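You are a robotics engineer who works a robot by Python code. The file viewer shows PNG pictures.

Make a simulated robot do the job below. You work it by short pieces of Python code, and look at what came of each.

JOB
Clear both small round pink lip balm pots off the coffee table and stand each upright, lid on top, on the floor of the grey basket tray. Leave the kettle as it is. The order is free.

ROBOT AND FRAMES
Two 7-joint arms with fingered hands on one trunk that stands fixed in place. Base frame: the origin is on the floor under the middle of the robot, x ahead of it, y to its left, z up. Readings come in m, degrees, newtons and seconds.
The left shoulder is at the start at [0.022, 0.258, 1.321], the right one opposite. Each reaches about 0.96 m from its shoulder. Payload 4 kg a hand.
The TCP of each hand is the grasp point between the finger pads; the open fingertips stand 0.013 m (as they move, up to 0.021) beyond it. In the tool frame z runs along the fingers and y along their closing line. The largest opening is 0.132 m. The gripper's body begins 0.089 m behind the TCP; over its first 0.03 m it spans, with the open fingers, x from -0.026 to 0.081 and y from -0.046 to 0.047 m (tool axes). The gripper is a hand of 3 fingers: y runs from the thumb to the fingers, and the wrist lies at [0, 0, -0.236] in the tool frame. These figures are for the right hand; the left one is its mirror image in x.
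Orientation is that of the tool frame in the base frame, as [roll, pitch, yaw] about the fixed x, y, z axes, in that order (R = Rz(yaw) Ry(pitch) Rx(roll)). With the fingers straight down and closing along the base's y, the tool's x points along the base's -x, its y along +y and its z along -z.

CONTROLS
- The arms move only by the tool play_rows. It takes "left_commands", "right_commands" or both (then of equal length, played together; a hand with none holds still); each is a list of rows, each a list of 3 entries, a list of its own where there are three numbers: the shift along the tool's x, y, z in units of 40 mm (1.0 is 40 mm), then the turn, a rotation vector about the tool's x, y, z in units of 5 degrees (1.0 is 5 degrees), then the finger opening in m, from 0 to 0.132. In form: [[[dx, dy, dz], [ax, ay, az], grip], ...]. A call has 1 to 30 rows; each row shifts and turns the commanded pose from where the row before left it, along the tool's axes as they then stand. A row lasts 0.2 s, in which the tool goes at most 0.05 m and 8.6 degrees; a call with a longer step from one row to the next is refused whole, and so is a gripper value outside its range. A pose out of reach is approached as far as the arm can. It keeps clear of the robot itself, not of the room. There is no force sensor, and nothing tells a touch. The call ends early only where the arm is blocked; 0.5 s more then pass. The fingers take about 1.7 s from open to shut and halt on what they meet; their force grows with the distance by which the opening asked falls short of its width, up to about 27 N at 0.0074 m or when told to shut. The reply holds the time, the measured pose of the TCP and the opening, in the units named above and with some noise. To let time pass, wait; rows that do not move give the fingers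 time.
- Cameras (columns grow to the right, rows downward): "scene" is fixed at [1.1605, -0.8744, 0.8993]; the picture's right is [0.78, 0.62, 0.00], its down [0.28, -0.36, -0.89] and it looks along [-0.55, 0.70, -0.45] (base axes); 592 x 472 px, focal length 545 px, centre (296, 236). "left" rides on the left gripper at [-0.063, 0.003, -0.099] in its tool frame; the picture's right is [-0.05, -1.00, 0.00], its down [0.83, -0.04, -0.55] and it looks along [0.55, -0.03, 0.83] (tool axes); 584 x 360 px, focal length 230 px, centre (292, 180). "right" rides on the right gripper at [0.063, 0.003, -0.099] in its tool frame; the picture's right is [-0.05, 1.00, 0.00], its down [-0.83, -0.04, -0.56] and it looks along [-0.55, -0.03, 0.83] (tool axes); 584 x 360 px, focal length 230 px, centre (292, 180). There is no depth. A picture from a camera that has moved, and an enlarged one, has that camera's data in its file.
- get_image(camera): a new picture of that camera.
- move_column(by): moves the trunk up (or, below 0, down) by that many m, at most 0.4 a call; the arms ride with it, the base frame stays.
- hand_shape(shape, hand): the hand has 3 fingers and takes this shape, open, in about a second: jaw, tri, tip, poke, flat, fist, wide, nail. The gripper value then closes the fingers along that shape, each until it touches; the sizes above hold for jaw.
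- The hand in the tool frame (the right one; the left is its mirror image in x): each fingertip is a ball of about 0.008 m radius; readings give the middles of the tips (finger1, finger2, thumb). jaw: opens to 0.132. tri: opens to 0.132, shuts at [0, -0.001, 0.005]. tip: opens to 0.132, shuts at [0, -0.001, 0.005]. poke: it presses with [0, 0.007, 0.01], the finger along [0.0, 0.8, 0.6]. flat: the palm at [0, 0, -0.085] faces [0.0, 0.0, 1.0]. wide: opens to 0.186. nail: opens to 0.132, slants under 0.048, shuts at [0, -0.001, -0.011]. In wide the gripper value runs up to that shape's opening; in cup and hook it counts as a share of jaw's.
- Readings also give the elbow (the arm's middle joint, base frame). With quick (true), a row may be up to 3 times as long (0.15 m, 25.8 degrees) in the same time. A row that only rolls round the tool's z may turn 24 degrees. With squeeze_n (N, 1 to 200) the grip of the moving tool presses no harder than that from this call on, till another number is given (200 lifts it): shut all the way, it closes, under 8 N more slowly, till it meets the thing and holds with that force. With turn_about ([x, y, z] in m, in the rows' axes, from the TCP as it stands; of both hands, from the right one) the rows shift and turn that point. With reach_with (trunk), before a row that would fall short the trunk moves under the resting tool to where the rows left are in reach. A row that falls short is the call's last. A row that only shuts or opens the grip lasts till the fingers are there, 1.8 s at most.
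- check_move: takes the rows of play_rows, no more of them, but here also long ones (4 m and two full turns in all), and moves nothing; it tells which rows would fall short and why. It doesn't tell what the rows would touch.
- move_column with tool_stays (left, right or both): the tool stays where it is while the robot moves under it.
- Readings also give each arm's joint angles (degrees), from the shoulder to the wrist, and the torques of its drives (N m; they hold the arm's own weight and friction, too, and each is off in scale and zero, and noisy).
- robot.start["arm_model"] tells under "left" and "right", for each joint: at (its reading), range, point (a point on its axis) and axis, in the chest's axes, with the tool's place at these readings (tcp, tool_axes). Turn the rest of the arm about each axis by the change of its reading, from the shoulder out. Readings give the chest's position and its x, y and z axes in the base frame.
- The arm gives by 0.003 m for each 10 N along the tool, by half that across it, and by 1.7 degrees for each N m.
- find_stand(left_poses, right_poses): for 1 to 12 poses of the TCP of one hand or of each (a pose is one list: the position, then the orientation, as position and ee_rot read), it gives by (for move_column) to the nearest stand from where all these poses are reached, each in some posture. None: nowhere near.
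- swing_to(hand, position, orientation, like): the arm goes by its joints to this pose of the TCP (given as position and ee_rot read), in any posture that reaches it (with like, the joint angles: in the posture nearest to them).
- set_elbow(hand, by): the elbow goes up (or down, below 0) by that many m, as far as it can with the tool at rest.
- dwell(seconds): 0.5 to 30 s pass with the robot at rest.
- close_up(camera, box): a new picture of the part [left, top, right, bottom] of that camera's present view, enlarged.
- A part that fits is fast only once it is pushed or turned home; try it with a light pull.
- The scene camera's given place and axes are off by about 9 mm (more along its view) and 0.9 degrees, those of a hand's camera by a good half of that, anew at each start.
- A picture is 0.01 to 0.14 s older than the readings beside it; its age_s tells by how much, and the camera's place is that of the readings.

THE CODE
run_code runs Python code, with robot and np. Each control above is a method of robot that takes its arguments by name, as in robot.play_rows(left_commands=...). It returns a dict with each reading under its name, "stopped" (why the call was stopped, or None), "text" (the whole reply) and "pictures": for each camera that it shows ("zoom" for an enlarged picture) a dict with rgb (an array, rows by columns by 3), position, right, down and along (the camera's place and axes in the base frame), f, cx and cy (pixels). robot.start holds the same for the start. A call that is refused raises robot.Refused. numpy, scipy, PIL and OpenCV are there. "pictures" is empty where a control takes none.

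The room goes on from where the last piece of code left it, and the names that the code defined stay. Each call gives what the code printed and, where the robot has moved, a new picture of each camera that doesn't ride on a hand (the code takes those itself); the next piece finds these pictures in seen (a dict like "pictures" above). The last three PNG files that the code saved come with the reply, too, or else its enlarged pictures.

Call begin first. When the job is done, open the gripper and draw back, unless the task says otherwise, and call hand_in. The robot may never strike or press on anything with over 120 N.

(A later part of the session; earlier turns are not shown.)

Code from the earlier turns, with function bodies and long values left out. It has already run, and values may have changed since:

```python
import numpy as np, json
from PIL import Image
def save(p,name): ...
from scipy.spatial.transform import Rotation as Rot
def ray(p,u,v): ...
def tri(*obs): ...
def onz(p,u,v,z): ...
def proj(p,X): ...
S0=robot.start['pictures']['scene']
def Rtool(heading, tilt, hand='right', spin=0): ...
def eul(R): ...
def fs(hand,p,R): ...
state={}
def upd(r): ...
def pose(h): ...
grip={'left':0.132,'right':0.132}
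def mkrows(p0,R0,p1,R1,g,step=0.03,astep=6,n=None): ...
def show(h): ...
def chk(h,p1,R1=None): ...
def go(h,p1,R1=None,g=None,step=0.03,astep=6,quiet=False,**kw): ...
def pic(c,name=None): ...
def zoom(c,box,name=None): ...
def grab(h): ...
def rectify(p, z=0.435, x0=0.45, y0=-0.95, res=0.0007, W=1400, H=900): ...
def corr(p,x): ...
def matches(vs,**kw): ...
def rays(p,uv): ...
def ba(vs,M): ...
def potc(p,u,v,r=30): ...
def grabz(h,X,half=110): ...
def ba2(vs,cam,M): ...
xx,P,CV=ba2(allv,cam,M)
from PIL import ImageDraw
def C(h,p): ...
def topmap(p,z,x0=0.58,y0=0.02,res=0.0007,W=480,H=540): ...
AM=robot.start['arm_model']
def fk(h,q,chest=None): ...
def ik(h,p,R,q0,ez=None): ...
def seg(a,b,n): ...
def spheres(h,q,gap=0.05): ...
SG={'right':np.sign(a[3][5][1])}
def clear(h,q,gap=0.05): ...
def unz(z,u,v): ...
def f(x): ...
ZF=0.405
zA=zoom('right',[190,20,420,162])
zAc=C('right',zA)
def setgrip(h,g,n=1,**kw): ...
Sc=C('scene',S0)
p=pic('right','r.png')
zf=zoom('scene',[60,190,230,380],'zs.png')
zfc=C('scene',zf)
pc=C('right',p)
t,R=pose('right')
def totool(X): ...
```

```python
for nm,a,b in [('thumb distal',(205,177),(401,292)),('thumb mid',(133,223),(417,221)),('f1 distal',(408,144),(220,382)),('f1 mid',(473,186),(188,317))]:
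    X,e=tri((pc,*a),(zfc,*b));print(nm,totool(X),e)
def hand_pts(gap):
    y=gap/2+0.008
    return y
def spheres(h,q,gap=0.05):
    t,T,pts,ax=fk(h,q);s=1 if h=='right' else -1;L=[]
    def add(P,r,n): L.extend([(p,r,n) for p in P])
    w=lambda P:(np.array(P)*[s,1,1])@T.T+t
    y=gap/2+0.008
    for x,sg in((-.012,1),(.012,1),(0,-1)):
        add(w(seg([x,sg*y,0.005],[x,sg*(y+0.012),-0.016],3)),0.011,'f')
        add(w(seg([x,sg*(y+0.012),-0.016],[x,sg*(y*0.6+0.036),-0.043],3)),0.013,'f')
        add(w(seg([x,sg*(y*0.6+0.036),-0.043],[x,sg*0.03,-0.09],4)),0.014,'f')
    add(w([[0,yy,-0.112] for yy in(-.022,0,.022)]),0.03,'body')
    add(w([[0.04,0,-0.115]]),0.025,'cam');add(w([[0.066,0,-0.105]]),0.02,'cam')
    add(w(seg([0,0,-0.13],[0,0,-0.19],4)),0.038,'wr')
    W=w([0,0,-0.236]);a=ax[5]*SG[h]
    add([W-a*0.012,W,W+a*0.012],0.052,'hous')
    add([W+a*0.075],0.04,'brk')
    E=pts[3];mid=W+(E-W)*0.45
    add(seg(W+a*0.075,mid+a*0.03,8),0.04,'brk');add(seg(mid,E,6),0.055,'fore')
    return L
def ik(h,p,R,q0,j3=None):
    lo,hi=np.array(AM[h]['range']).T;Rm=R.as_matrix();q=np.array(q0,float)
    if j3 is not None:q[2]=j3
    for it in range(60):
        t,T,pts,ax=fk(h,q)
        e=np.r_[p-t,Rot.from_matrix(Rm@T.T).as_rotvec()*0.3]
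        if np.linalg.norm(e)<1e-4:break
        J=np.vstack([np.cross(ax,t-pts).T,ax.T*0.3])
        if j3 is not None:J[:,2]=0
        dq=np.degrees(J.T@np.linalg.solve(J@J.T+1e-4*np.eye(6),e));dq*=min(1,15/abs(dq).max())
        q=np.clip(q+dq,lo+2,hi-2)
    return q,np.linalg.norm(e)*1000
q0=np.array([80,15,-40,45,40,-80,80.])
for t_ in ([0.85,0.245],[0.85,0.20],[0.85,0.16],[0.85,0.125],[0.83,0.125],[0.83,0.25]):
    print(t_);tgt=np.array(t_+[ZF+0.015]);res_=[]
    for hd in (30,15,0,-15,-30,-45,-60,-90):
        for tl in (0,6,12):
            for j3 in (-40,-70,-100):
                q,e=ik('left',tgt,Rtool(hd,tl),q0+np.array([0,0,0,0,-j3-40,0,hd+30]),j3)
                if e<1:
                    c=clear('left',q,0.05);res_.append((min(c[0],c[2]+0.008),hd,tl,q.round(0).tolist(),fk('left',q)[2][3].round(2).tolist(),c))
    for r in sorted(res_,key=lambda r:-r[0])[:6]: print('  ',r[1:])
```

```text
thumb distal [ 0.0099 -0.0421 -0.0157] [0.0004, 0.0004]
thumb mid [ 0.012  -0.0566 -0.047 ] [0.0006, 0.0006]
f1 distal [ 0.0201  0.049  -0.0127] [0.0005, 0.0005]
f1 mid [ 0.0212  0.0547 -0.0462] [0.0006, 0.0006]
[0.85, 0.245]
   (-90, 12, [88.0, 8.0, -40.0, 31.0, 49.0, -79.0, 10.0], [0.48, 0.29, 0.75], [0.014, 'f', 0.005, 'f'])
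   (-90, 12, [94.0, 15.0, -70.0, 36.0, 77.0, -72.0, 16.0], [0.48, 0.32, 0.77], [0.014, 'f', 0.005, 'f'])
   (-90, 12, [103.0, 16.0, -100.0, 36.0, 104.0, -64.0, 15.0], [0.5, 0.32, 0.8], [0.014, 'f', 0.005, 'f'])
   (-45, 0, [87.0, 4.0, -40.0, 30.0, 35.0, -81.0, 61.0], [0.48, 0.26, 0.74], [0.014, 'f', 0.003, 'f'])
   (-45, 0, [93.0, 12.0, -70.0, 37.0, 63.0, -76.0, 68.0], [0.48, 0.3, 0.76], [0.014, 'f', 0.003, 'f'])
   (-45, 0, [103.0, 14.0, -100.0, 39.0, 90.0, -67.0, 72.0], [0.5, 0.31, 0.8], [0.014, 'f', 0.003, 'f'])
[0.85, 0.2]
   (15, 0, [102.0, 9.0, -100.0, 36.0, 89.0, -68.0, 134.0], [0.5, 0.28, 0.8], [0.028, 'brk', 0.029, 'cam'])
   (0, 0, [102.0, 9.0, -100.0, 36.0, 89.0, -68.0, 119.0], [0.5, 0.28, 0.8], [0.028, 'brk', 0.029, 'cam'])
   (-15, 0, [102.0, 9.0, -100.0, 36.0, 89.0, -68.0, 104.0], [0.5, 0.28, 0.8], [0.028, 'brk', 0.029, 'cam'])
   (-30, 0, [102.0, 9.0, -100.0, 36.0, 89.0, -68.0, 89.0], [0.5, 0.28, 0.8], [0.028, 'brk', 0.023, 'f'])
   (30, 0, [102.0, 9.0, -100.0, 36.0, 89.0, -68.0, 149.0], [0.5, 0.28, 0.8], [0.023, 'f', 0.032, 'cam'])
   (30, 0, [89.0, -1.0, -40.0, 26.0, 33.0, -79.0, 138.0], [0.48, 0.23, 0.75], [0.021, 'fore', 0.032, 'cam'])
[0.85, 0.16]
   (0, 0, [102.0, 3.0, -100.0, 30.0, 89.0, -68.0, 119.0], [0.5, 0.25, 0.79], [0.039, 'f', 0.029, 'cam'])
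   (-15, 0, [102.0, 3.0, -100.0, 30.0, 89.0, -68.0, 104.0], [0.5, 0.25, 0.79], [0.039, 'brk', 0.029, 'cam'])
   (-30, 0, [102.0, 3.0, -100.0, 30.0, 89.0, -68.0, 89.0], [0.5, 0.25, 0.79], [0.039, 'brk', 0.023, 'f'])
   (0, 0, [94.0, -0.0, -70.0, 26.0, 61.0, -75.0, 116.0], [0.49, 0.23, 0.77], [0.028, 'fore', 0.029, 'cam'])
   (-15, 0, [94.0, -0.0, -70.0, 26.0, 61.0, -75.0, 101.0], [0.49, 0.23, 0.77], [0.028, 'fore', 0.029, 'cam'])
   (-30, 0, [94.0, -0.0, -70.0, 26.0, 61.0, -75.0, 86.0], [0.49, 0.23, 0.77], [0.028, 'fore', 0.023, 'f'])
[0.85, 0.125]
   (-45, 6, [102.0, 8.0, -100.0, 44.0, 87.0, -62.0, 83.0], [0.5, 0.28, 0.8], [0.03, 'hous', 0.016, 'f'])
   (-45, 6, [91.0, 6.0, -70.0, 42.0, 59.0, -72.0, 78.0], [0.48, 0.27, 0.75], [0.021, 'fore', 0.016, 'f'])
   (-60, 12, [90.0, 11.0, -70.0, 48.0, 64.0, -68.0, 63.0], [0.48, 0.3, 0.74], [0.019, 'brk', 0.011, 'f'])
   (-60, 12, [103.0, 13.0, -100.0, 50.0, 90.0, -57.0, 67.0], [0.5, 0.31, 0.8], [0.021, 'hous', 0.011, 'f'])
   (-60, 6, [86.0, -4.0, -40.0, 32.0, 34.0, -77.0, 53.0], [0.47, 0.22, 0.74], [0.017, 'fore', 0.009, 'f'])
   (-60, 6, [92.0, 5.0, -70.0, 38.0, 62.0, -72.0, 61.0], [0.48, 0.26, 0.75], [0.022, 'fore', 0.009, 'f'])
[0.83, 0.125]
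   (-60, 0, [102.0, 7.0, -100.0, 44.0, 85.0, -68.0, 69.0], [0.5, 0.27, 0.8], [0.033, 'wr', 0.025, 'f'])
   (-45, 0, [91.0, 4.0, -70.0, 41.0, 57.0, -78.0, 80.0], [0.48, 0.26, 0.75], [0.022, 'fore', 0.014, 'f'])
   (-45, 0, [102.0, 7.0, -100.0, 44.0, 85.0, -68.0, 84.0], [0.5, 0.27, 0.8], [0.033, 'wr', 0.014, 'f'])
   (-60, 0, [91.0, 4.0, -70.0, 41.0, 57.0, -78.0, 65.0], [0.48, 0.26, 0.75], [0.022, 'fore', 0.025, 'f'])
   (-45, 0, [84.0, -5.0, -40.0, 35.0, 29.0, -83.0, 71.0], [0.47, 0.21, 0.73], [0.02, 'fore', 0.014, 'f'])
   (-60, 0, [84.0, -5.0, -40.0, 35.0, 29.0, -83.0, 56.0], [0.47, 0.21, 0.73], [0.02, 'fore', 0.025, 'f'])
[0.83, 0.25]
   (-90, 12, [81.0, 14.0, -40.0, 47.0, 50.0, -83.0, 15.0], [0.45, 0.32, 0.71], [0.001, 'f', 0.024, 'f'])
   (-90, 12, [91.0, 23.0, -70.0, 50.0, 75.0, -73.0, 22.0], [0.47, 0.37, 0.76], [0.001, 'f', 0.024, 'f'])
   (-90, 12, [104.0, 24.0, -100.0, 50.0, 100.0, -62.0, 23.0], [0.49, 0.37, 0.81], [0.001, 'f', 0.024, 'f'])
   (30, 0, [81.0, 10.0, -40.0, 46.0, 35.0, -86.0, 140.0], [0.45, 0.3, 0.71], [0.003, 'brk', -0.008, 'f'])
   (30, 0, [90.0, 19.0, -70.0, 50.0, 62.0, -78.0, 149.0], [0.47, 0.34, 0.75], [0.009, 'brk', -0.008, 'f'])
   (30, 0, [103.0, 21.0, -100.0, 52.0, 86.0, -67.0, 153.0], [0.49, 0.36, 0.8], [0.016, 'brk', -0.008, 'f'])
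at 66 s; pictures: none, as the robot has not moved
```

```python
def goto(h,p1,R1,tol=0.0012,**kw):
    go(h,p1,R1,quiet=True,**kw)
    for i in range(2):
        p0,R0=pose(h)
        if np.linalg.norm(p0-p1)<tol*1.6 and np.degrees((R0.inv()*R1).magnitude())<0.8:break
        kw2={k:v for k,v in kw.items() if k!='g'}
        go(h,p1,R1,quiet=True,**kw2)
    show(h)
RA=Rtool(-13,5,spin=180)
goto('right',np.array([0.716,-0.588,0.48]),RA,step=0.015)
goto('right',np.array([0.716,-0.588,0.459]),RA,step=0.008)
p=pic('right','r.png');zoom('scene',[70,300,230,430],'zs.png')
print('potA',onz(C('right',p),*potc(p,*proj(C('right',p),[0.7165,-0.5884,0.453]))[:2],0.453))
print(state['right_joint torques'])
```

```text
right [0.7162, -0.5891, 0.4799] [179.8, -4.9, -12.9] gap 0.0555 q [61.3, 25.1, 8.2, 68.5, 17.5, -98.2, 86.5] elb [0.3585, -0.407, 0.6638] chest [0.1479, 0.0004, 0.9298] t 66.8
right [0.7162, -0.587, 0.4602] [179.9, -4.9, -12.9] gap 0.0555 q [60.7, 24.6, 7.9, 66.3, 17.3, -95.3, 86.3] elb [0.3559, -0.404, 0.6617] chest [0.1478, 0.0004, 0.9299] t 67.9
potA [ 0.7176 -0.5869  0.453 ]
[25.29, 11.35, 3.11, 8.7, -0.66, 0.2, -0.03]
at 68 s; pictures: scene, r.png, zs.png
```

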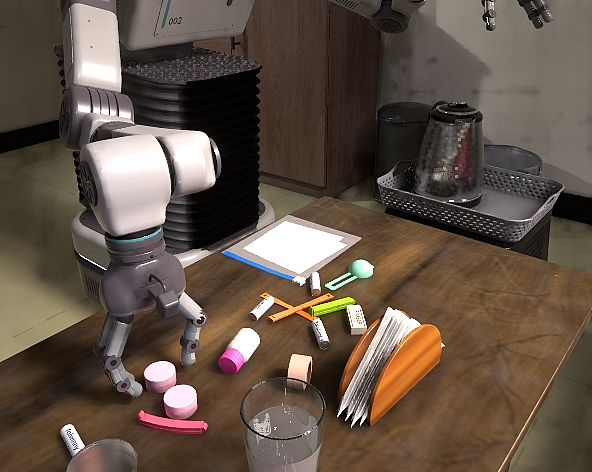

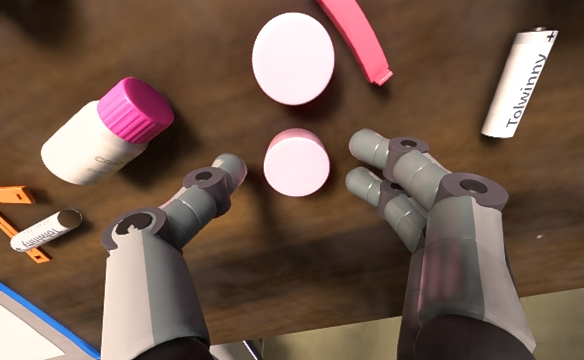

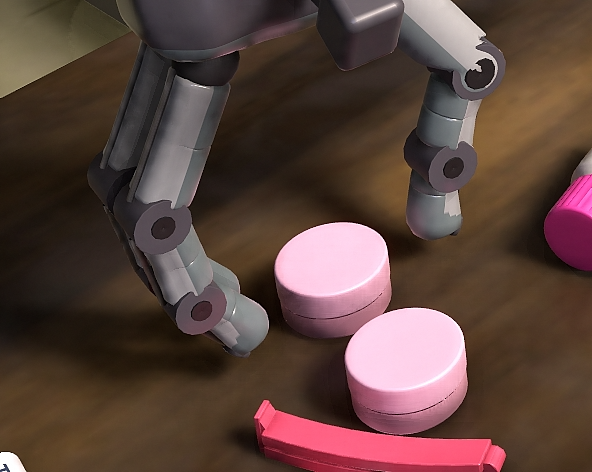

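```python
goto('right',np.array([0.7162,-0.5878,0.449]),RA,step=0.005)
print(state['right_joint torques'])
zoom('scene',[100,330,220,430],'zs0.png')
setgrip('right',0.0,squeeze_n=10)
upd(robot.dwell(seconds=0.5));show('right')
zA_pick=state['right_position'][2]
p=pic('right','r.png');zoom('scene',[100,330,220,430],'zs.png')
```

```text
right [0.7157, -0.5882, 0.4505] [179.9, -5.1, -13.0] gap 0.0553 q [60.7, 24.6, 7.8, 64.6, 17.4, -93.7, 86.0] elb [0.354, -0.4037, 0.661] chest [0.147, 0.0009, 0.9301] t 69.3
[22.92, 10.08, 2.52, 6.86, -0.21, 0.57, -0.04]
right gap 0.0311 [[0.0119, 0.0222, 0.0049], [-0.0125, 0.0273, 0.0046], [0.0003, -0.0199, 0.0034]] None
right [0.7174, -0.5899, 0.4503] [179.9, -5.2, -13.0] gap 0.0308 q [60.7, 24.7, 7.8, 64.6, 17.4, -93.4, 85.8] elb [0.3562, -0.4018, 0.662] chest [0.1474, 0.0007, 0.9299] t 71.7
at 72 s; pictures: scene, zs0.png, r.png, zs.png
```

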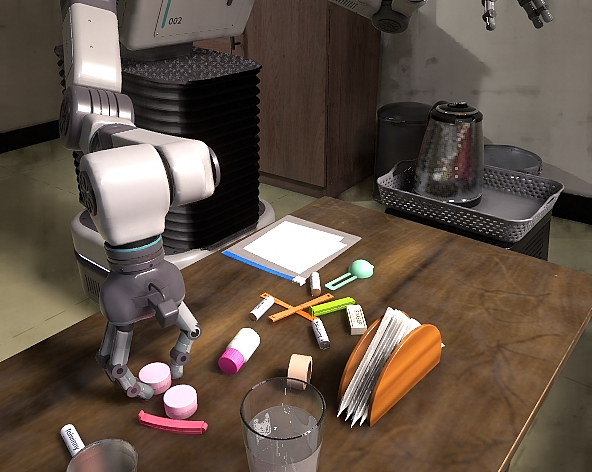

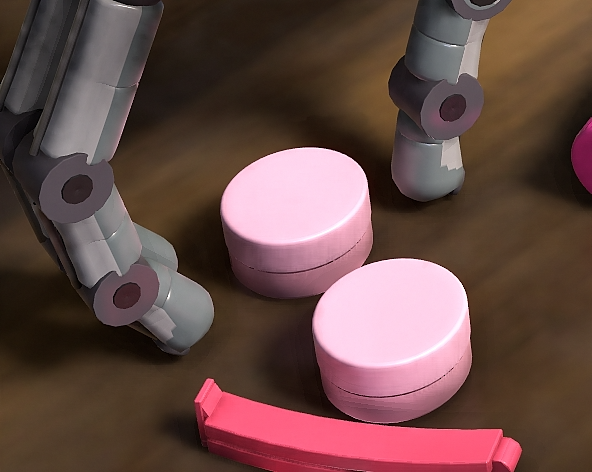

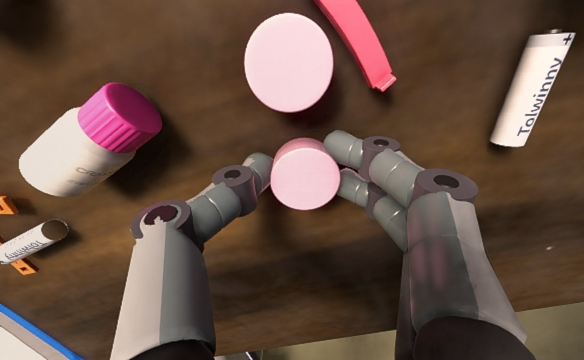

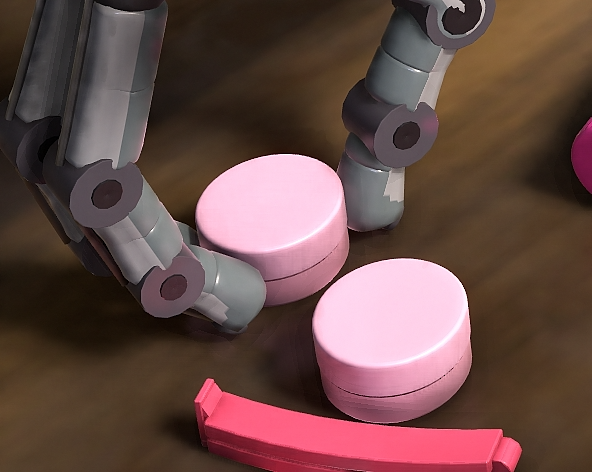

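```python
t,R=pose('right')
go('right',t+[0,0,0.02],RA,step=0.007)
go('right',[0.71,-0.585,0.56],RA,step=0.02)
print(state['right_fingertips'])
p=pic('right','r.png');c=proj(Sc,state['right_position']);zoom('scene',[c[0]-55,c[1]-50,c[0]+55,c[1]+40],'zs.png')
zoom('right',[240,110,380,230],'zr.png')
```

```text
right [0.7163, -0.5881, 0.4665] [-179.9, -4.9, -12.8] gap 0.0299 q [61.2, 24.8, 8.3, 66.6, 17.5, -96.3, 86.0] elb [0.3584, -0.404, 0.6627] chest [0.1478, 0.0004, 0.9298] t 72.7
right [0.7111, -0.5846, 0.5609] [-179.9, -4.9, -12.8] gap 0.0299 q [63.8, 26.4, 9.6, 76.5, 18.1, -109.0, 87.3] elb [0.3678, -0.4144, 0.6765] chest [0.1476, 0.0005, 0.9301] t 74.1
[[0.0119, 0.0222, 0.0049], [-0.0124, 0.0269, 0.0056], [0.0007, -0.0207, 0.0036]]
at 74 s; pictures: scene, r.png, zs.png, zr.png
```

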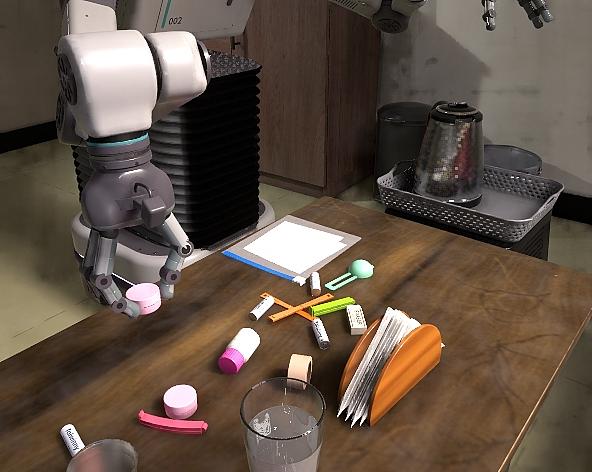

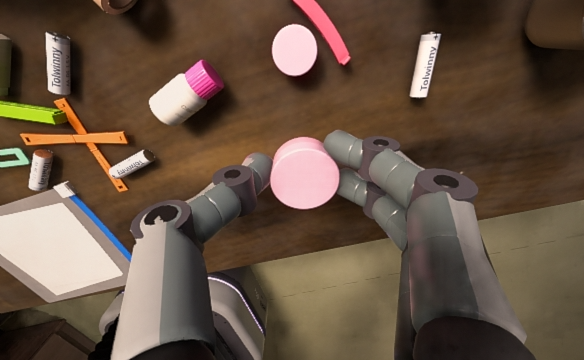

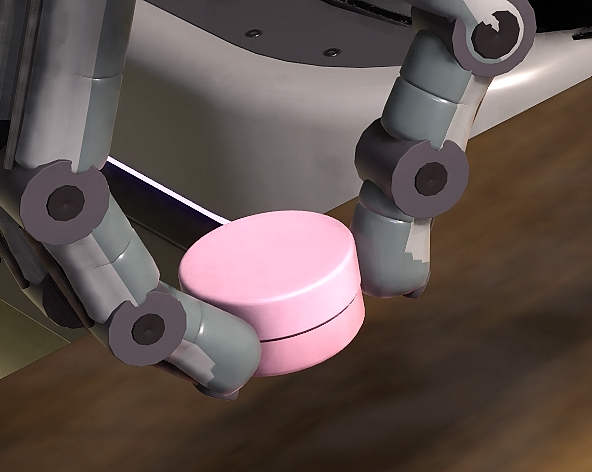

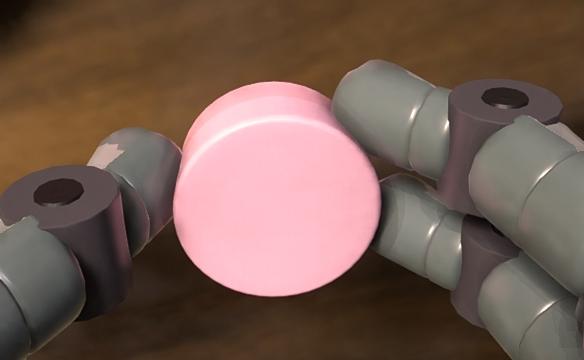

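```python
RP=Rtool(10,5,spin=180)
r=chk('right',[0.755,-0.065,0.56],RP)
if 'every row' in r['text']:
    go('right',[0.755,-0.065,0.56],RP,step=0.025)
    goto('right',np.array([0.755,-0.065,0.475]),RP,step=0.015)
    print(state['right_joint torques'])
    p=pic('right','r.png');c=proj(Sc,state['right_position']);zoom('scene',[c[0]-55,c[1]-50,c[0]+55,c[1]+40],'zs.png')
```

```text
every row is in reach
right fingertips at the last pose, as now bent (base frame): [[0.774, -0.086, 0.556], [0.751, -0.095, 0.554], [0.755, -0.046, 0.556]]
right [0.7584, -0.0674, 0.5595] [180.0, -5.0, 9.8] gap 0.0291 q [68.2, -7.1, -28.9, 80.2, 11.1, -111.1, 112.7] elb [0.4001, -0.1981, 0.6642] chest [0.1485, 0.0012, 0.9295] t 79.4
right [0.7552, -0.0648, 0.4742] [179.9, -4.9, 9.7] gap 0.029 q [63.5, -6.4, -30.5, 73.9, 9.5, -100.5, 112.2] elb [0.3821, -0.2061, 0.6447] chest [0.1486, 0.0012, 0.9295] t 81.0
[27.9, -6.1, 1.83, 9.05, -0.71, 0.22, -0.02]
at 81 s; pictures: scene, r.png, zs.png
```

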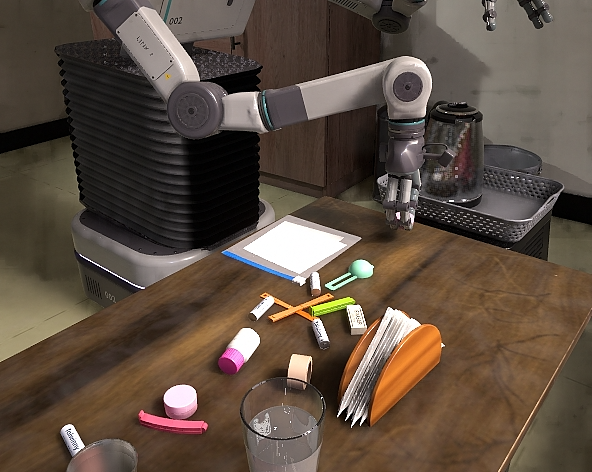

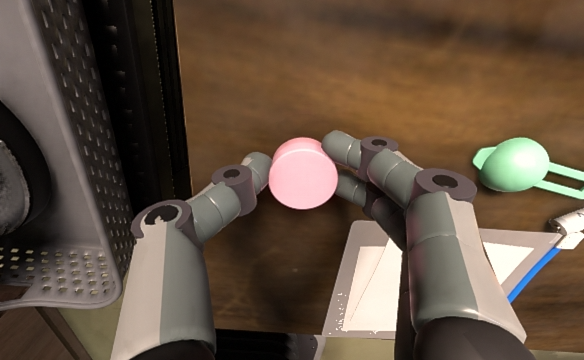

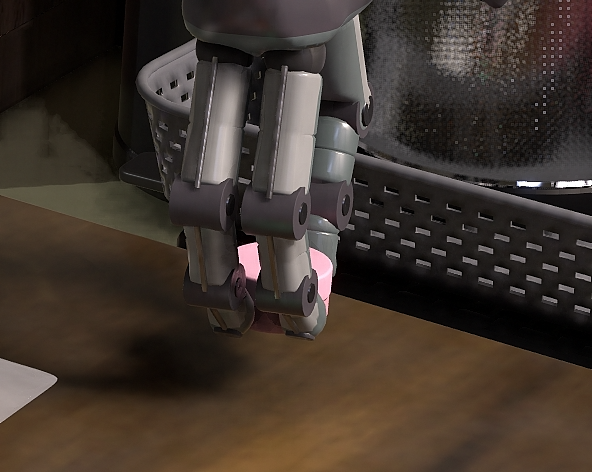

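```python
def rel(h,d,n=1,**kw):
    t,R=pose(h);v=(R.inv().apply(np.array(d,float))/0.04/n).tolist()
    r=upd(robot.play_rows(**{h+'_commands':[[v,[0,0,0],grip[h]]]*n},**kw))
    if r['stopped']:print('STOPPED',r['stopped'])
    return r
def Fz(h,tau0):
    t,T,pts,ax=fk(h,state[h+'_joint angles']);J=np.cross(ax,t-pts)[:,2]
    d=np.array(state[h+'_joint torques'])-tau0;w=1/np.array([.5,.5,.3,.3,.1,.1,.1])**2
    return float((J*d*w).sum()/(J*J*w).sum())
def lower(h,zmin,step=0.002,thr=2.5,nmax=15):
    base=[np.array(state[h+'_joint torques'])]
    for i in range(nmax):
        if state[h+'_position'][2]<=zmin: print('zmin');return False
        r=rel(h,[0,0,-step]);F=-Fz(h,np.mean(base,0))
        print(state[h+'_position'],state[h+'_joint torques'],'F %.1f'%F)
        if F>thr or r['stopped']: return True
        if abs(F)<1.0: base=base[-2:]+[np.array(state[h+'_joint torques'])]
    return False
rel('right',[0,0,-0.014],n=3)
print(state['right_position'],state['right_joint torques'])
print(lower('right',0.449))
p=pic('right','r.png');c=proj(Sc,state['right_position']);zoom('scene',[c[0]-45,c[1]-40,c[0]+45,c[1]+30],'zs.png')
```

```text
[0.7543, -0.0643, 0.4622] [26.63, -5.91, 1.79, 8.15, -0.62, 0.22, -0.09]
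[0.7545, -0.0645, 0.459] [26.76, -6.0, 2.35, 8.78, -0.64, 0.18, -0.07] F -0.9
[0.7543, -0.0642, 0.4564] [26.99, -6.43, 2.37, 8.3, -0.66, 0.22, -0.09] F -0.2
[0.7544, -0.0645, 0.4563] [26.92, -6.14, 2.22, 8.75, -0.69, 0.16, -0.04] F -0.6
[0.7531, -0.0648, 0.4535] [27.18, -6.25, 2.2, 8.73, -0.67, 0.15, -0.06] F -0.3
[0.7543, -0.0652, 0.451] [26.79, -6.37, 2.09, 8.78, -0.62, 0.15, -0.01] F 0.1
[0.7548, -0.0639, 0.4509] [25.46, -7.39, 2.14, 8.04, -0.54, 0.23, -0.05] F 1.8
[0.7549, -0.0639, 0.4508] [23.17, -6.17, 1.9, 6.45, -0.38, 0.29, 0.04] F 5.6
True
at 86 s; pictures: scene, r.png, zs.png
```

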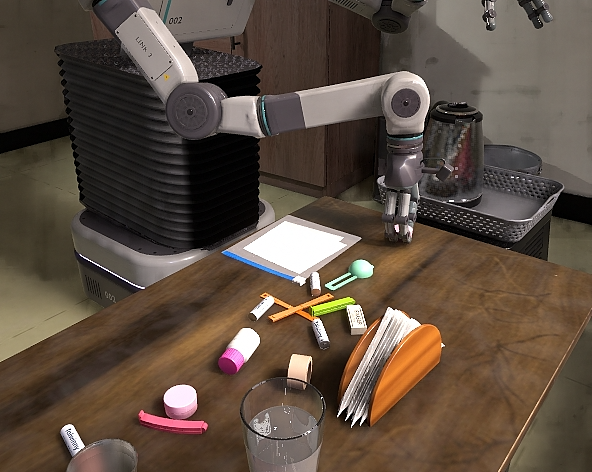

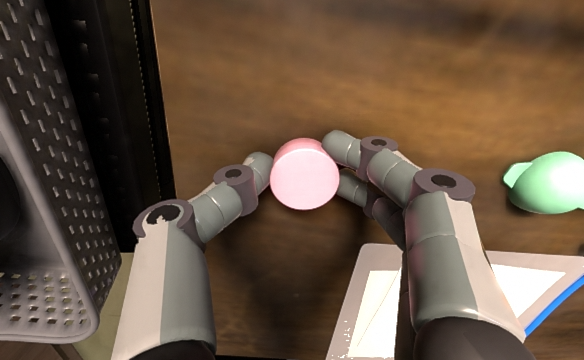

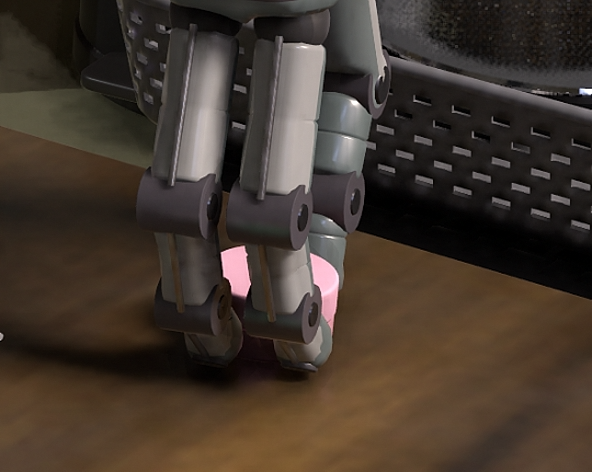

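```python
rel('right',[0,0,0.0025])
setgrip('right',0.052)
rel('right',[0,0,0.03],n=3)
go('right',[0.75,-0.07,0.57],RP,step=0.02)
p=pic('right','r.png');pc=C('right',p);P1=onz(pc,*potc(p,*proj(pc,[0.752,-0.067,0.454]))[:2],0.454);print('P1',P1)
RB=Rtool(-72,8,spin=180)
chk('right',[0.72,-0.5,0.57],Rtool(-40,8,spin=180))
print(ik('right',np.array([0.7676,-0.6006,0.452]),RB,[60,25,8,60,10,-90,140],10))
```

```text
right gap 0.0564 [[0.0113, 0.0341, 0.0055], [-0.0121, 0.0441, 0.0047], [0.0007, -0.0352, 0.0041]] None
right [0.7507, -0.0694, 0.5701] [180.0, -5.0, 10.2] gap 0.0515 q [67.6, -6.9, -28.6, 82.8, 11.0, -113.1, 112.3] elb [0.4006, -0.1993, 0.6599] chest [0.1479, 0.0002, 0.9302] t 90.2
P1 [ 0.7531 -0.0693  0.454 ]
every row is in reach
right fingertips at the last pose, as now bent (base frame): [[0.707, -0.534, 0.565], [0.688, -0.52, 0.561], [0.742, -0.474, 0.565]]
(array([ 77.46922863,  19.23407243,  10.        ,  39.83579774,
        -0.51795726, -84.15695824, 141.43404283]), np.float64(0.03466676267962389))
at 90 s; pictures: scene, r.png
```

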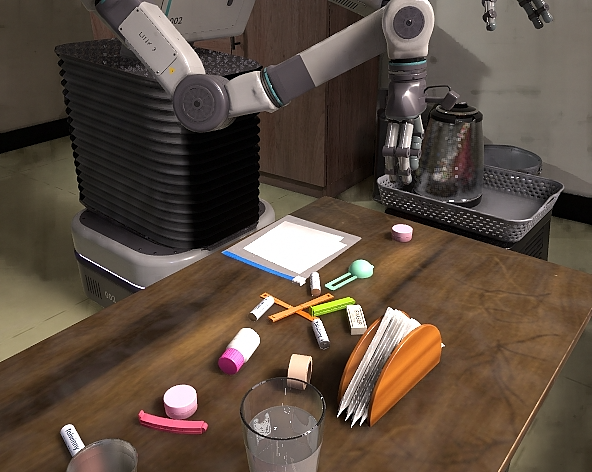

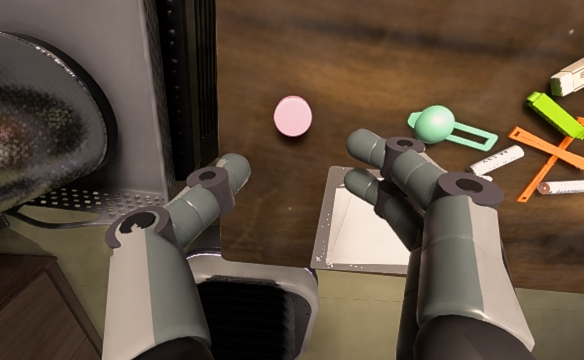

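```python
RB=Rtool(-71,5,spin=180)
go('right',[0.72,-0.5,0.57],Rtool(-40,6,spin=180),step=0.035)
r=chk('right',[0.7676,-0.6006,0.455],RB)
go('right',[0.765,-0.598,0.53],RB,step=0.025)
goto('right',np.array([0.7676,-0.6003,0.478]),RB,step=0.015)
p=pic('right','r.png');pc=C('right',p);print('B',onz(pc,*potc(p,*proj(pc,[0.7676,-0.6006,0.454]))[:2],0.454))
t,R=pose('right')
zA=zoom('right',[170,60,420,230]);zAc=C('right',zA)
im=topmap(zAc,0.448,x0=0.70,y0=-0.68,res=0.0003,W=530,H=450);I=Image.fromarray(im);d=ImageDraw.Draw(I)
for ft in state['right_fingertips']:
    X=t+R.apply(ft);u,v=(X[1]+0.68)/0.0003,(X[0]-0.70)/0.0003;r_=0.0085/0.0003;d.ellipse([u-r_,v-r_,u+r_,v+r_],outline=(255,255,0))
I.save('m.png');zoom('scene',[110,320,250,450],'zs.png')
```

```text
right [0.718, -0.5004, 0.5683] [179.8, -5.6, -40.1] gap 0.0515 q [60.0, 26.1, -1.0, 87.9, 22.2, -112.3, 128.4] elb [0.3547, -0.4074, 0.6612] chest [0.148, -0.0005, 0.9305] t 93.4
every row is in reach
right fingertips at the last pose, as now bent (base frame): [[0.741, -0.623, 0.452], [0.733, -0.601, 0.449], [0.803, -0.589, 0.452]]
right [0.7669, -0.598, 0.5305] [-179.6, -5.2, -71.1] gap 0.0515 q [75.9, 26.9, -1.3, 54.3, 16.0, -98.1, 145.8] elb [0.4132, -0.411, 0.7209] chest [0.1482, -0.0008, 0.9304] t 95.9
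right [0.7675, -0.5997, 0.4792] [179.9, -5.0, -71.0] gap 0.0515 q [76.4, 26.0, -2.8, 46.1, 15.9, -90.6, 145.1] elb [0.4202, -0.4046, 0.7196] chest [0.1482, -0.0008, 0.9305] t 98.1
B [ 0.7701 -0.5982  0.454 ]
at 98 s; pictures: scene, r.png, m.png, zs.png
```

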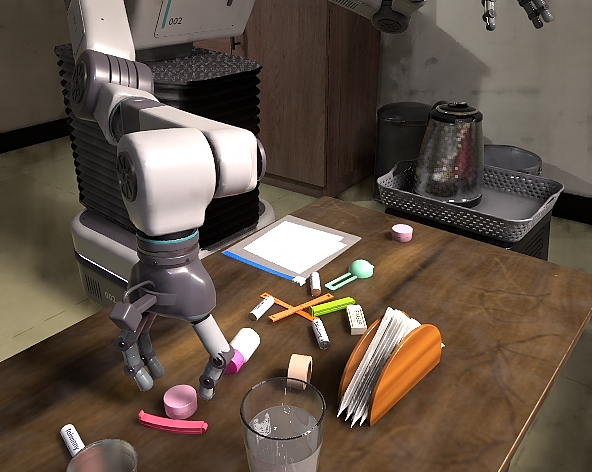

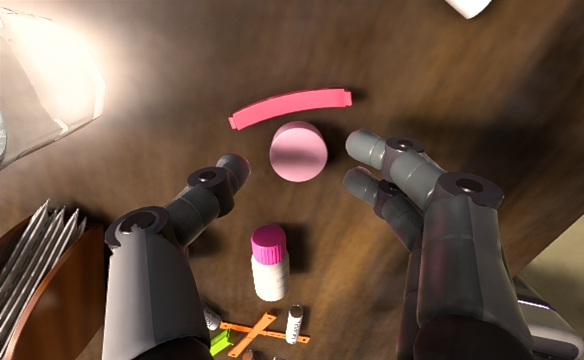

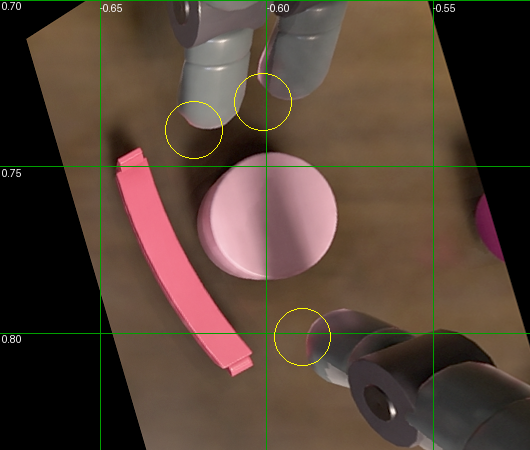

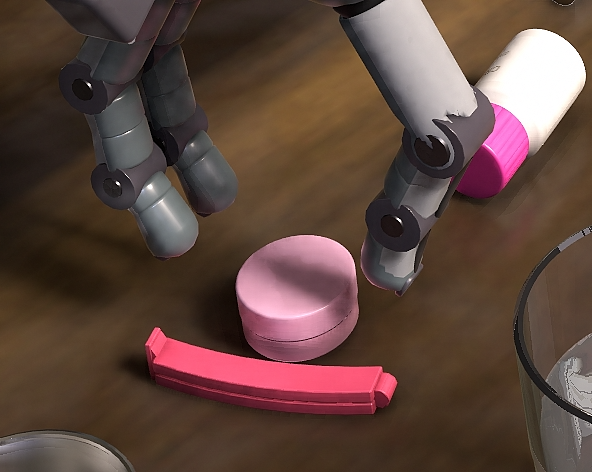

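```python
goto('right',np.array([0.767,-0.6003,0.462]),RB,step=0.008);print(state['right_joint torques'])
t,R=pose('right');rel('right',[0,0,0.4525-t[2]],n=3);show('right');print(state['right_joint torques'])
setgrip('right',0.0,squeeze_n=10)
upd(robot.dwell(seconds=0.5));show('right')
p=pic('right','r.png');zoom('scene',[120,340,240,445],'zs.png')
```

```text
right [0.7672, -0.6003, 0.4607] [-179.6, -4.8, -71.1] gap 0.0515 q [76.2, 25.7, -2.9, 43.6, 16.2, -88.0, 144.7] elb [0.4146, -0.4045, 0.7187] chest [0.1483, -0.0007, 0.9304] t 99.2
[30.47, 9.93, 3.03, 8.74, -0.71, 0.06, -0.11]
right [0.766, -0.6008, 0.4524] [-179.6, -4.9, -71.2] gap 0.0515 q [76.6, 25.6, -3.3, 41.9, 16.3, -86.6, 144.6] elb [0.4196, -0.4022, 0.7191] chest [0.1483, -0.0008, 0.9304] t 100.0
[30.05, 8.79, 2.73, 8.43, -0.67, 0.18, -0.02]
right gap 0.0292 [[0.0115, 0.021, 0.0047], [-0.0116, 0.0229, 0.0053], [-0.0006, -0.0241, 0.0038]] None
right [0.7662, -0.6008, 0.4527] [-179.6, -5.0, -71.1] gap 0.0288 q [76.6, 25.6, -3.3, 42.0, 16.3, -86.6, 144.6] elb [0.4196, -0.4022, 0.7191] chest [0.1483, -0.0008, 0.9304] t 102.2
at 102 s; pictures: scene, r.png, zs.png
```

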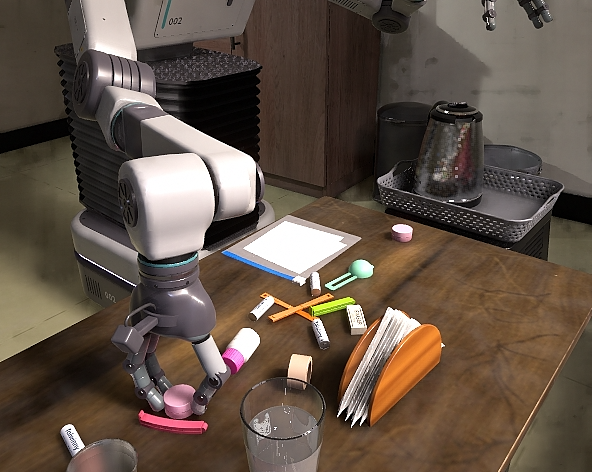

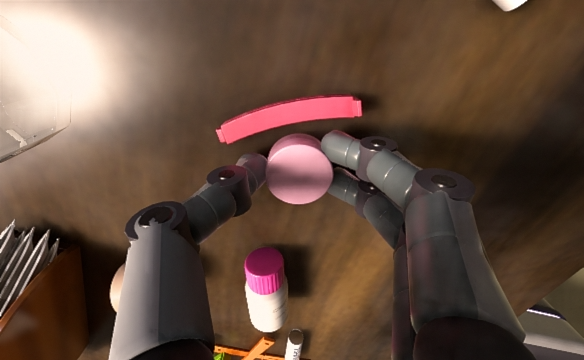

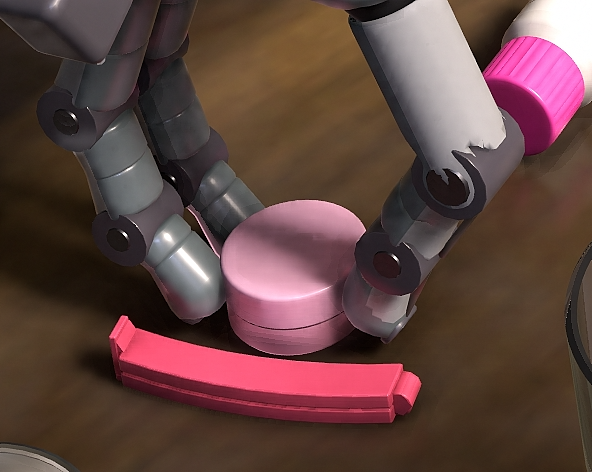

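```python
rel('right',[0,0.001,0.02],n=3)
go('right',[0.755,-0.59,0.55],RB,step=0.02)
print(state['right_fingertips'])
zoom('right',[240,110,380,230],'zr.png')
go('right',[0.70,-0.45,0.56],Rtool(-30,5,spin=180),step=0.025)
RP=Rtool(10,5,spin=180)
r=chk('right',[0.668,-0.06,0.55],RP)
if 'every row' in r['text']:
    go('right',[0.668,-0.06,0.55],RP,step=0.025)
    goto('right',np.array([0.668,-0.055,0.475]),RP,step=0.015)
    p=pic('right','r.png')
```

```text
right [0.7541, -0.588, 0.5495] [-180.0, -5.1, -71.1] gap 0.0288 q [73.5, 26.9, 0.1, 61.2, 15.8, -103.1, 146.8] elb [0.406, -0.4109, 0.7119] chest [0.1484, -0.0008, 0.9302] t 104.5
[[0.0118, 0.0198, 0.0056], [-0.0119, 0.0229, 0.0067], [-0.0006, -0.0241, 0.0038]]
right [0.7005, -0.4525, 0.5601] [180.0, -4.8, -29.6] gap 0.0275 q [55.1, 24.5, -2.9, 96.1, 23.8, -114.4, 124.1] elb [0.3329, -0.3991, 0.6416] chest [0.1478, -0.0005, 0.9308] t 106.5
every row is in reach
right fingertips at the last pose, as now bent (base frame): [[0.685, -0.078, 0.545], [0.661, -0.084, 0.542], [0.665, -0.036, 0.545]]
right [0.6705, -0.0596, 0.5484] [-179.9, -5.1, 9.7] gap 0.0275 q [61.8, 7.6, -43.5, 102.3, 25.9, -114.0, 130.6] elb [0.3695, -0.2816, 0.6311] chest [0.1468, 0.0008, 0.93] t 111.0
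right [0.6666, -0.0549, 0.4741] [179.7, -4.9, 10.1] gap 0.0275 q [58.0, 8.9, -47.0, 96.7, 23.1, -104.4, 129.6] elb [0.3506, -0.2885, 0.6193] chest [0.1467, 0.0008, 0.9303] t 112.4
at 112 s; pictures: scene, zr.png, r.png
```

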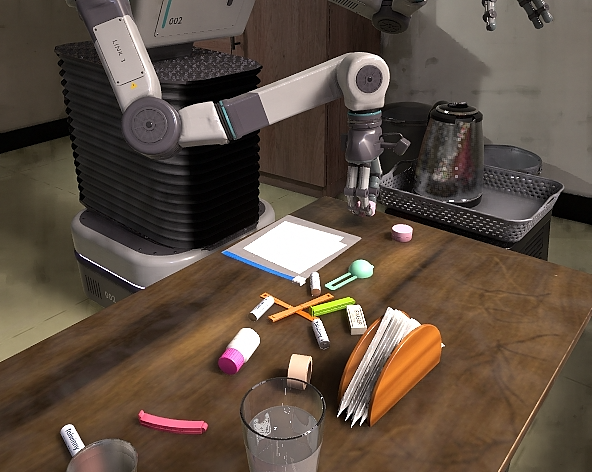

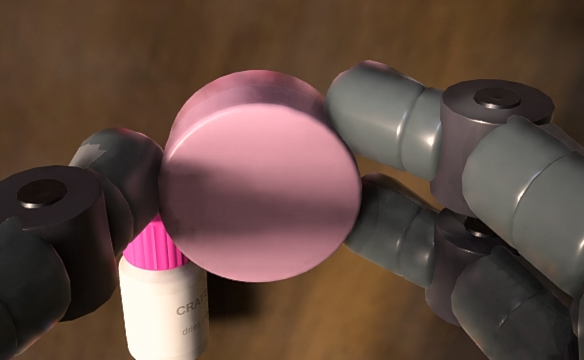

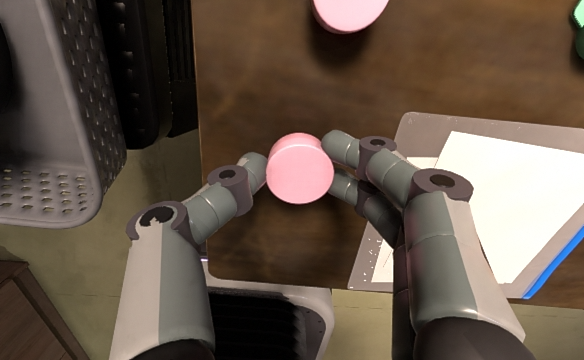

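```python
rel('right',[0,0,-0.013],n=3)
print(state['right_position'],state['right_joint torques'])
ok=lower('right',0.449,thr=2.0);print(ok)
if ok:
    rel('right',[0,0,0.001])
    setgrip('right',0.05)
    rel('right',[0,0,0.03],n=3)
    go('right',[0.665,-0.06,0.56],RP,step=0.02)
    p=pic('right','r.png');pc=C('right',p);P2=onz(pc,*potc(p,*proj(pc,[0.667,-0.056,0.454]))[:2],0.454);print('P2',P2)
    go('right',[0.64,-0.42,0.60],Rtool(0,25,spin=180),step=0.035)
    zoom('scene',[340,195,430,255],'zs.png')
```

```text
[0.6659, -0.0557, 0.4616] [22.85, -4.06, 5.37, 8.16, -0.75, 0.19, -0.08]
[0.6655, -0.0544, 0.4596] [22.38, -3.98, 5.51, 7.72, -0.67, 0.18, -0.09] F 0.9
[0.6657, -0.0555, 0.4568] [22.19, -4.0, 5.5, 8.08, -0.64, 0.18, -0.1] F 0.2
[0.6671, -0.0552, 0.4564] [22.03, -4.61, 5.31, 8.22, -0.7, 0.17, -0.07] F -0.1
[0.6663, -0.0556, 0.455] [22.32, -3.95, 5.51, 8.04, -0.73, 0.23, -0.05] F -0.3
[0.666, -0.056, 0.4522] [21.01, -4.25, 5.26, 7.13, -0.51, 0.06, -0.08] F 2.4
True
right gap 0.0489 [[0.012, 0.0332, 0.0053], [-0.0115, 0.0336, 0.0056], [-0.0002, -0.0341, 0.0049]] None
right [0.6648, -0.0591, 0.5597] [179.8, -5.0, 10.1] gap 0.0491 q [62.3, 7.7, -43.7, 103.9, 26.4, -115.8, 131.2] elb [0.3717, -0.2796, 0.6342] chest [0.1467, 0.0008, 0.9301] t 119.9
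P2 [ 0.6655 -0.0571  0.454 ]
right [0.6409, -0.4192, 0.5981] [-179.9, -25.0, 0.3] gap 0.0491 q [28.9, 38.2, 3.5, 127.9, 35.7, -95.6, 109.9] elb [0.1974, -0.4709, 0.6444] chest [0.1461, 0.0012, 0.9297] t 123.2
at 123 s; pictures: scene, r.png, zs.png
```

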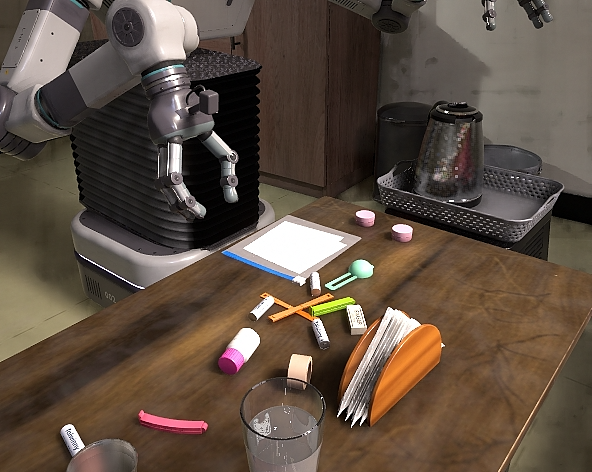

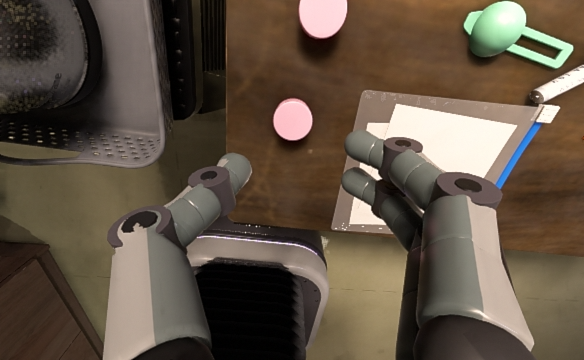

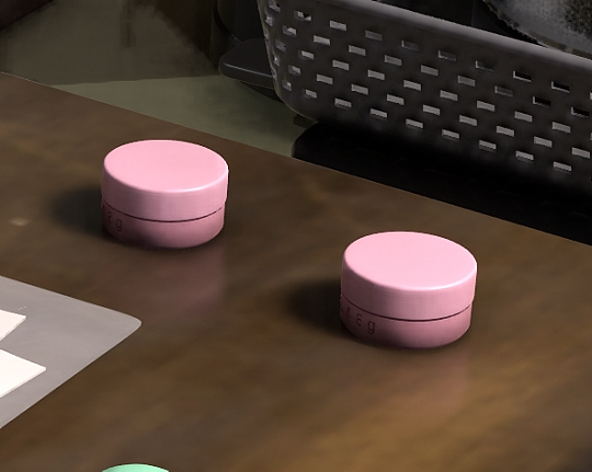

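```python
q0=np.array([95,8,-70,36,60,-75,110.])
for t_ in ([0.845,0.14],[0.845,0.15],[0.855,0.15],[0.85,0.22],[0.86,0.22],[0.86,0.23]):
    print(t_);tgt=np.array(t_+[ZF+0.017]);res_=[]
    for hd in (15,0,-10,-20,-30,-45):
        for tl in (0,3,6):
            for j3 in (-50,-80,-110):
                q,e=ik('left',tgt,Rtool(hd,tl),q0+np.array([0,0,0,0,-j3-70,0,hd]),j3)
                if e<1:
                    c=clear('left',q,0.046);res_.append((min(c[0],c[2]+0.008),hd,tl,q.round(0).tolist(),fk('left',q)[2][3].round(2).tolist(),c))
    for r in sorted(res_,key=lambda r:-r[0])[:5]: print('  ',r[1:])
show('left')
```

```text
[0.845, 0.14]
   (-30, 3, [106.0, 7.0, -110.0, 43.0, 96.0, -62.0, 97.0], [0.51, 0.27, 0.81], [0.032, 'hous', 0.022, 'f'])
   (-30, 0, [93.0, -7.0, -50.0, 20.0, 41.0, -76.0, 82.0], [0.48, 0.2, 0.77], [0.033, 'fore', 0.021, 'f'])
   (-30, 0, [96.0, 1.0, -80.0, 29.0, 69.0, -74.0, 90.0], [0.49, 0.23, 0.77], [0.032, 'fore', 0.021, 'f'])
   (-30, 0, [105.0, 0.0, -110.0, 31.0, 99.0, -66.0, 91.0], [0.5, 0.24, 0.81], [0.043, 'hous', 0.021, 'f'])
   (-45, 3, [95.0, 7.0, -80.0, 40.0, 69.0, -72.0, 79.0], [0.49, 0.27, 0.77], [0.029, 'fore', 0.021, 'f'])
[0.845, 0.15]
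   (-30, 0, [105.0, 3.0, -110.0, 33.0, 98.0, -66.0, 92.0], [0.5, 0.25, 0.81], [0.041, 'hous', 0.028, 'f'])
   (-20, 0, [105.0, 3.0, -110.0, 33.0, 98.0, -66.0, 102.0], [0.5, 0.25, 0.81], [0.041, 'hous', 0.027, 'f'])
   (-10, 0, [105.0, 3.0, -110.0, 33.0, 98.0, -66.0, 112.0], [0.5, 0.25, 0.81], [0.04, 'f', 0.024, 'f'])
   (0, 0, [96.0, 3.0, -80.0, 32.0, 69.0, -74.0, 120.0], [0.49, 0.25, 0.77], [0.031, 'fore', 0.023, 'f'])
   (0, 0, [105.0, 3.0, -110.0, 33.0, 98.0, -66.0, 122.0], [0.5, 0.25, 0.81], [0.034, 'f', 0.023, 'f'])
[0.855, 0.15]
   (-20, 3, [105.0, 4.0, -110.0, 36.0, 97.0, -62.0, 103.0], [0.5, 0.26, 0.81], [0.039, 'hous', 0.027, 'f'])
   (-10, 3, [105.0, 4.0, -110.0, 36.0, 96.0, -62.0, 114.0], [0.5, 0.26, 0.81], [0.038, 'hous', 0.025, 'f'])
   (0, 3, [105.0, 4.0, -110.0, 36.0, 96.0, -63.0, 124.0], [0.5, 0.26, 0.81], [0.038, 'hous', 0.023, 'f'])
   (15, 3, [96.0, 3.0, -80.0, 33.0, 67.0, -72.0, 137.0], [0.49, 0.25, 0.77], [0.03, 'f', 0.025, 'f'])
   (15, 3, [105.0, 3.0, -110.0, 35.0, 95.0, -63.0, 139.0], [0.5, 0.25, 0.81], [0.03, 'f', 0.025, 'f'])
[0.85, 0.22]
   (0, 0, [106.0, 10.0, -110.0, 37.0, 99.0, -65.0, 117.0], [0.5, 0.29, 0.81], [0.03, 'brk', 0.021, 'f'])
   (-20, 0, [106.0, 10.0, -110.0, 37.0, 99.0, -65.0, 97.0], [0.5, 0.29, 0.81], [0.03, 'brk', 0.021, 'f'])
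   (-30, 0, [106.0, 10.0, -110.0, 37.0, 99.0, -65.0, 87.0], [0.5, 0.29, 0.81], [0.029, 'f', 0.023, 'f'])
   (15, 0, [106.0, 10.0, -110.0, 37.0, 99.0, -65.0, 132.0], [0.5, 0.29, 0.81], [0.03, 'brk', 0.02, 'f'])
   (-10, 0, [106.0, 10.0, -110.0, 37.0, 99.0, -65.0, 107.0], [0.5, 0.29, 0.81], [0.03, 'brk', 0.02, 'f'])
[0.86, 0.22]
   (-20, 3, [106.0, 11.0, -110.0, 38.0, 98.0, -62.0, 98.0], [0.5, 0.3, 0.81], [0.028, 'brk', 0.02, 'f'])
   (0, 3, [106.0, 11.0, -110.0, 39.0, 97.0, -62.0, 119.0], [0.5, 0.3, 0.81], [0.027, 'brk', 0.021, 'f'])
   (-10, 3, [106.0, 11.0, -110.0, 39.0, 98.0, -62.0, 109.0], [0.5, 0.3, 0.81], [0.027, 'brk', 0.02, 'f'])
   (15, 3, [106.0, 10.0, -110.0, 38.0, 96.0, -62.0, 135.0], [0.5, 0.29, 0.81], [0.026, 'brk', 0.021, 'f'])
   (-30, 3, [106.0, 11.0, -110.0, 38.0, 99.0, -62.0, 87.0], [0.5, 0.3, 0.81], [0.029, 'brk', 0.015, 'f'])
[0.86, 0.23]
   (-30, 0, [104.0, 2.0, -110.0, 20.0, 103.0, -67.0, 78.0], [0.5, 0.24, 0.8], [0.034, 'brk', 0.013, 'f'])
   (-30, 3, [96.0, 12.0, -80.0, 37.0, 72.0, -71.0, 86.0], [0.49, 0.3, 0.77], [0.021, 'brk', 0.012, 'f'])
   (-30, 3, [106.0, 12.0, -110.0, 38.0, 99.0, -62.0, 87.0], [0.5, 0.3, 0.81], [0.029, 'brk', 0.012, 'f'])
   (15, 3, [106.0, 11.0, -110.0, 39.0, 96.0, -62.0, 134.0], [0.5, 0.3, 0.81], [0.026, 'brk', 0.011, 'f'])
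   (0, 0, [104.0, 2.0, -110.0, 20.0, 103.0, -67.0, 108.0], [0.5, 0.24, 0.8], [0.034, 'brk', 0.011, 'f'])
left [0.78, 0.2801, 0.7804] [179.7, 34.9, 159.8] gap 0.1317 q [79.5, 48.5, -32.5, 115.6, 57.8, -89.9, 114.2] elb [0.3738, 0.5012, 0.7762] chest [0.1461, 0.0012, 0.9297] t 123.2
at 123 s; pictures: none, as the robot has not moved
```

```python
RL=Rtool(-20,2)
go('left',[0.76,0.05,0.77],Rtool(-22,28),g=0.054,step=0.035)
go('left',[0.745,-0.065,0.66],Rtool(-20,18),step=0.03)
r=chk('left',[0.753,-0.069,0.452],RL)
go('left',[0.751,-0.069,0.53],RL,step=0.025)
print(clear('left',state['left_joint angles']))
p=pic('left','l.png');pc=C('left',p);print('P1',onz(pc,*potc(p,*proj(pc,P1))[:2],0.454),P1, state['left_fingertips'])
```

```text
left [0.7597, 0.0499, 0.7694] [-179.8, 28.3, 158.3] gap 0.0539 q [91.9, 21.3, -51.4, 108.6, 47.7, -101.9, 132.0] elb [0.47, 0.3567, 0.7726] chest [0.1467, -0.0011, 0.9296] t 125.5
left [0.7457, -0.0657, 0.6612] [179.8, 17.8, 159.6] gap 0.0539 q [91.4, 5.8, -63.3, 90.9, 44.6, -99.3, 138.1] elb [0.4794, 0.2641, 0.759] chest [0.1458, -0.0013, 0.931] t 127.2
every row is in reach
left fingertips at the last pose, as now bent (base frame): [[0.775, -0.041, 0.447], [0.752, -0.033, 0.446], [0.739, -0.105, 0.448]]
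left [0.7495, -0.0696, 0.5288] [-179.7, 1.7, 160.1] gap 0.0539 q [89.6, -3.2, -66.7, 65.0, 50.1, -94.7, 129.4] elb [0.4713, 0.209, 0.7476] chest [0.1474, -0.001, 0.93] t 129.0
[0.133, 'fore', 0.098, 'f']
P1 [ 0.7533 -0.0705  0.454 ] [ 0.7531 -0.0693  0.454 ] [[-0.0118, 0.035, 0.0048], [0.0114, 0.0351, 0.005], [0.0006, -0.0366, 0.0032]]
at 129 s; pictures: scene, l.png
```

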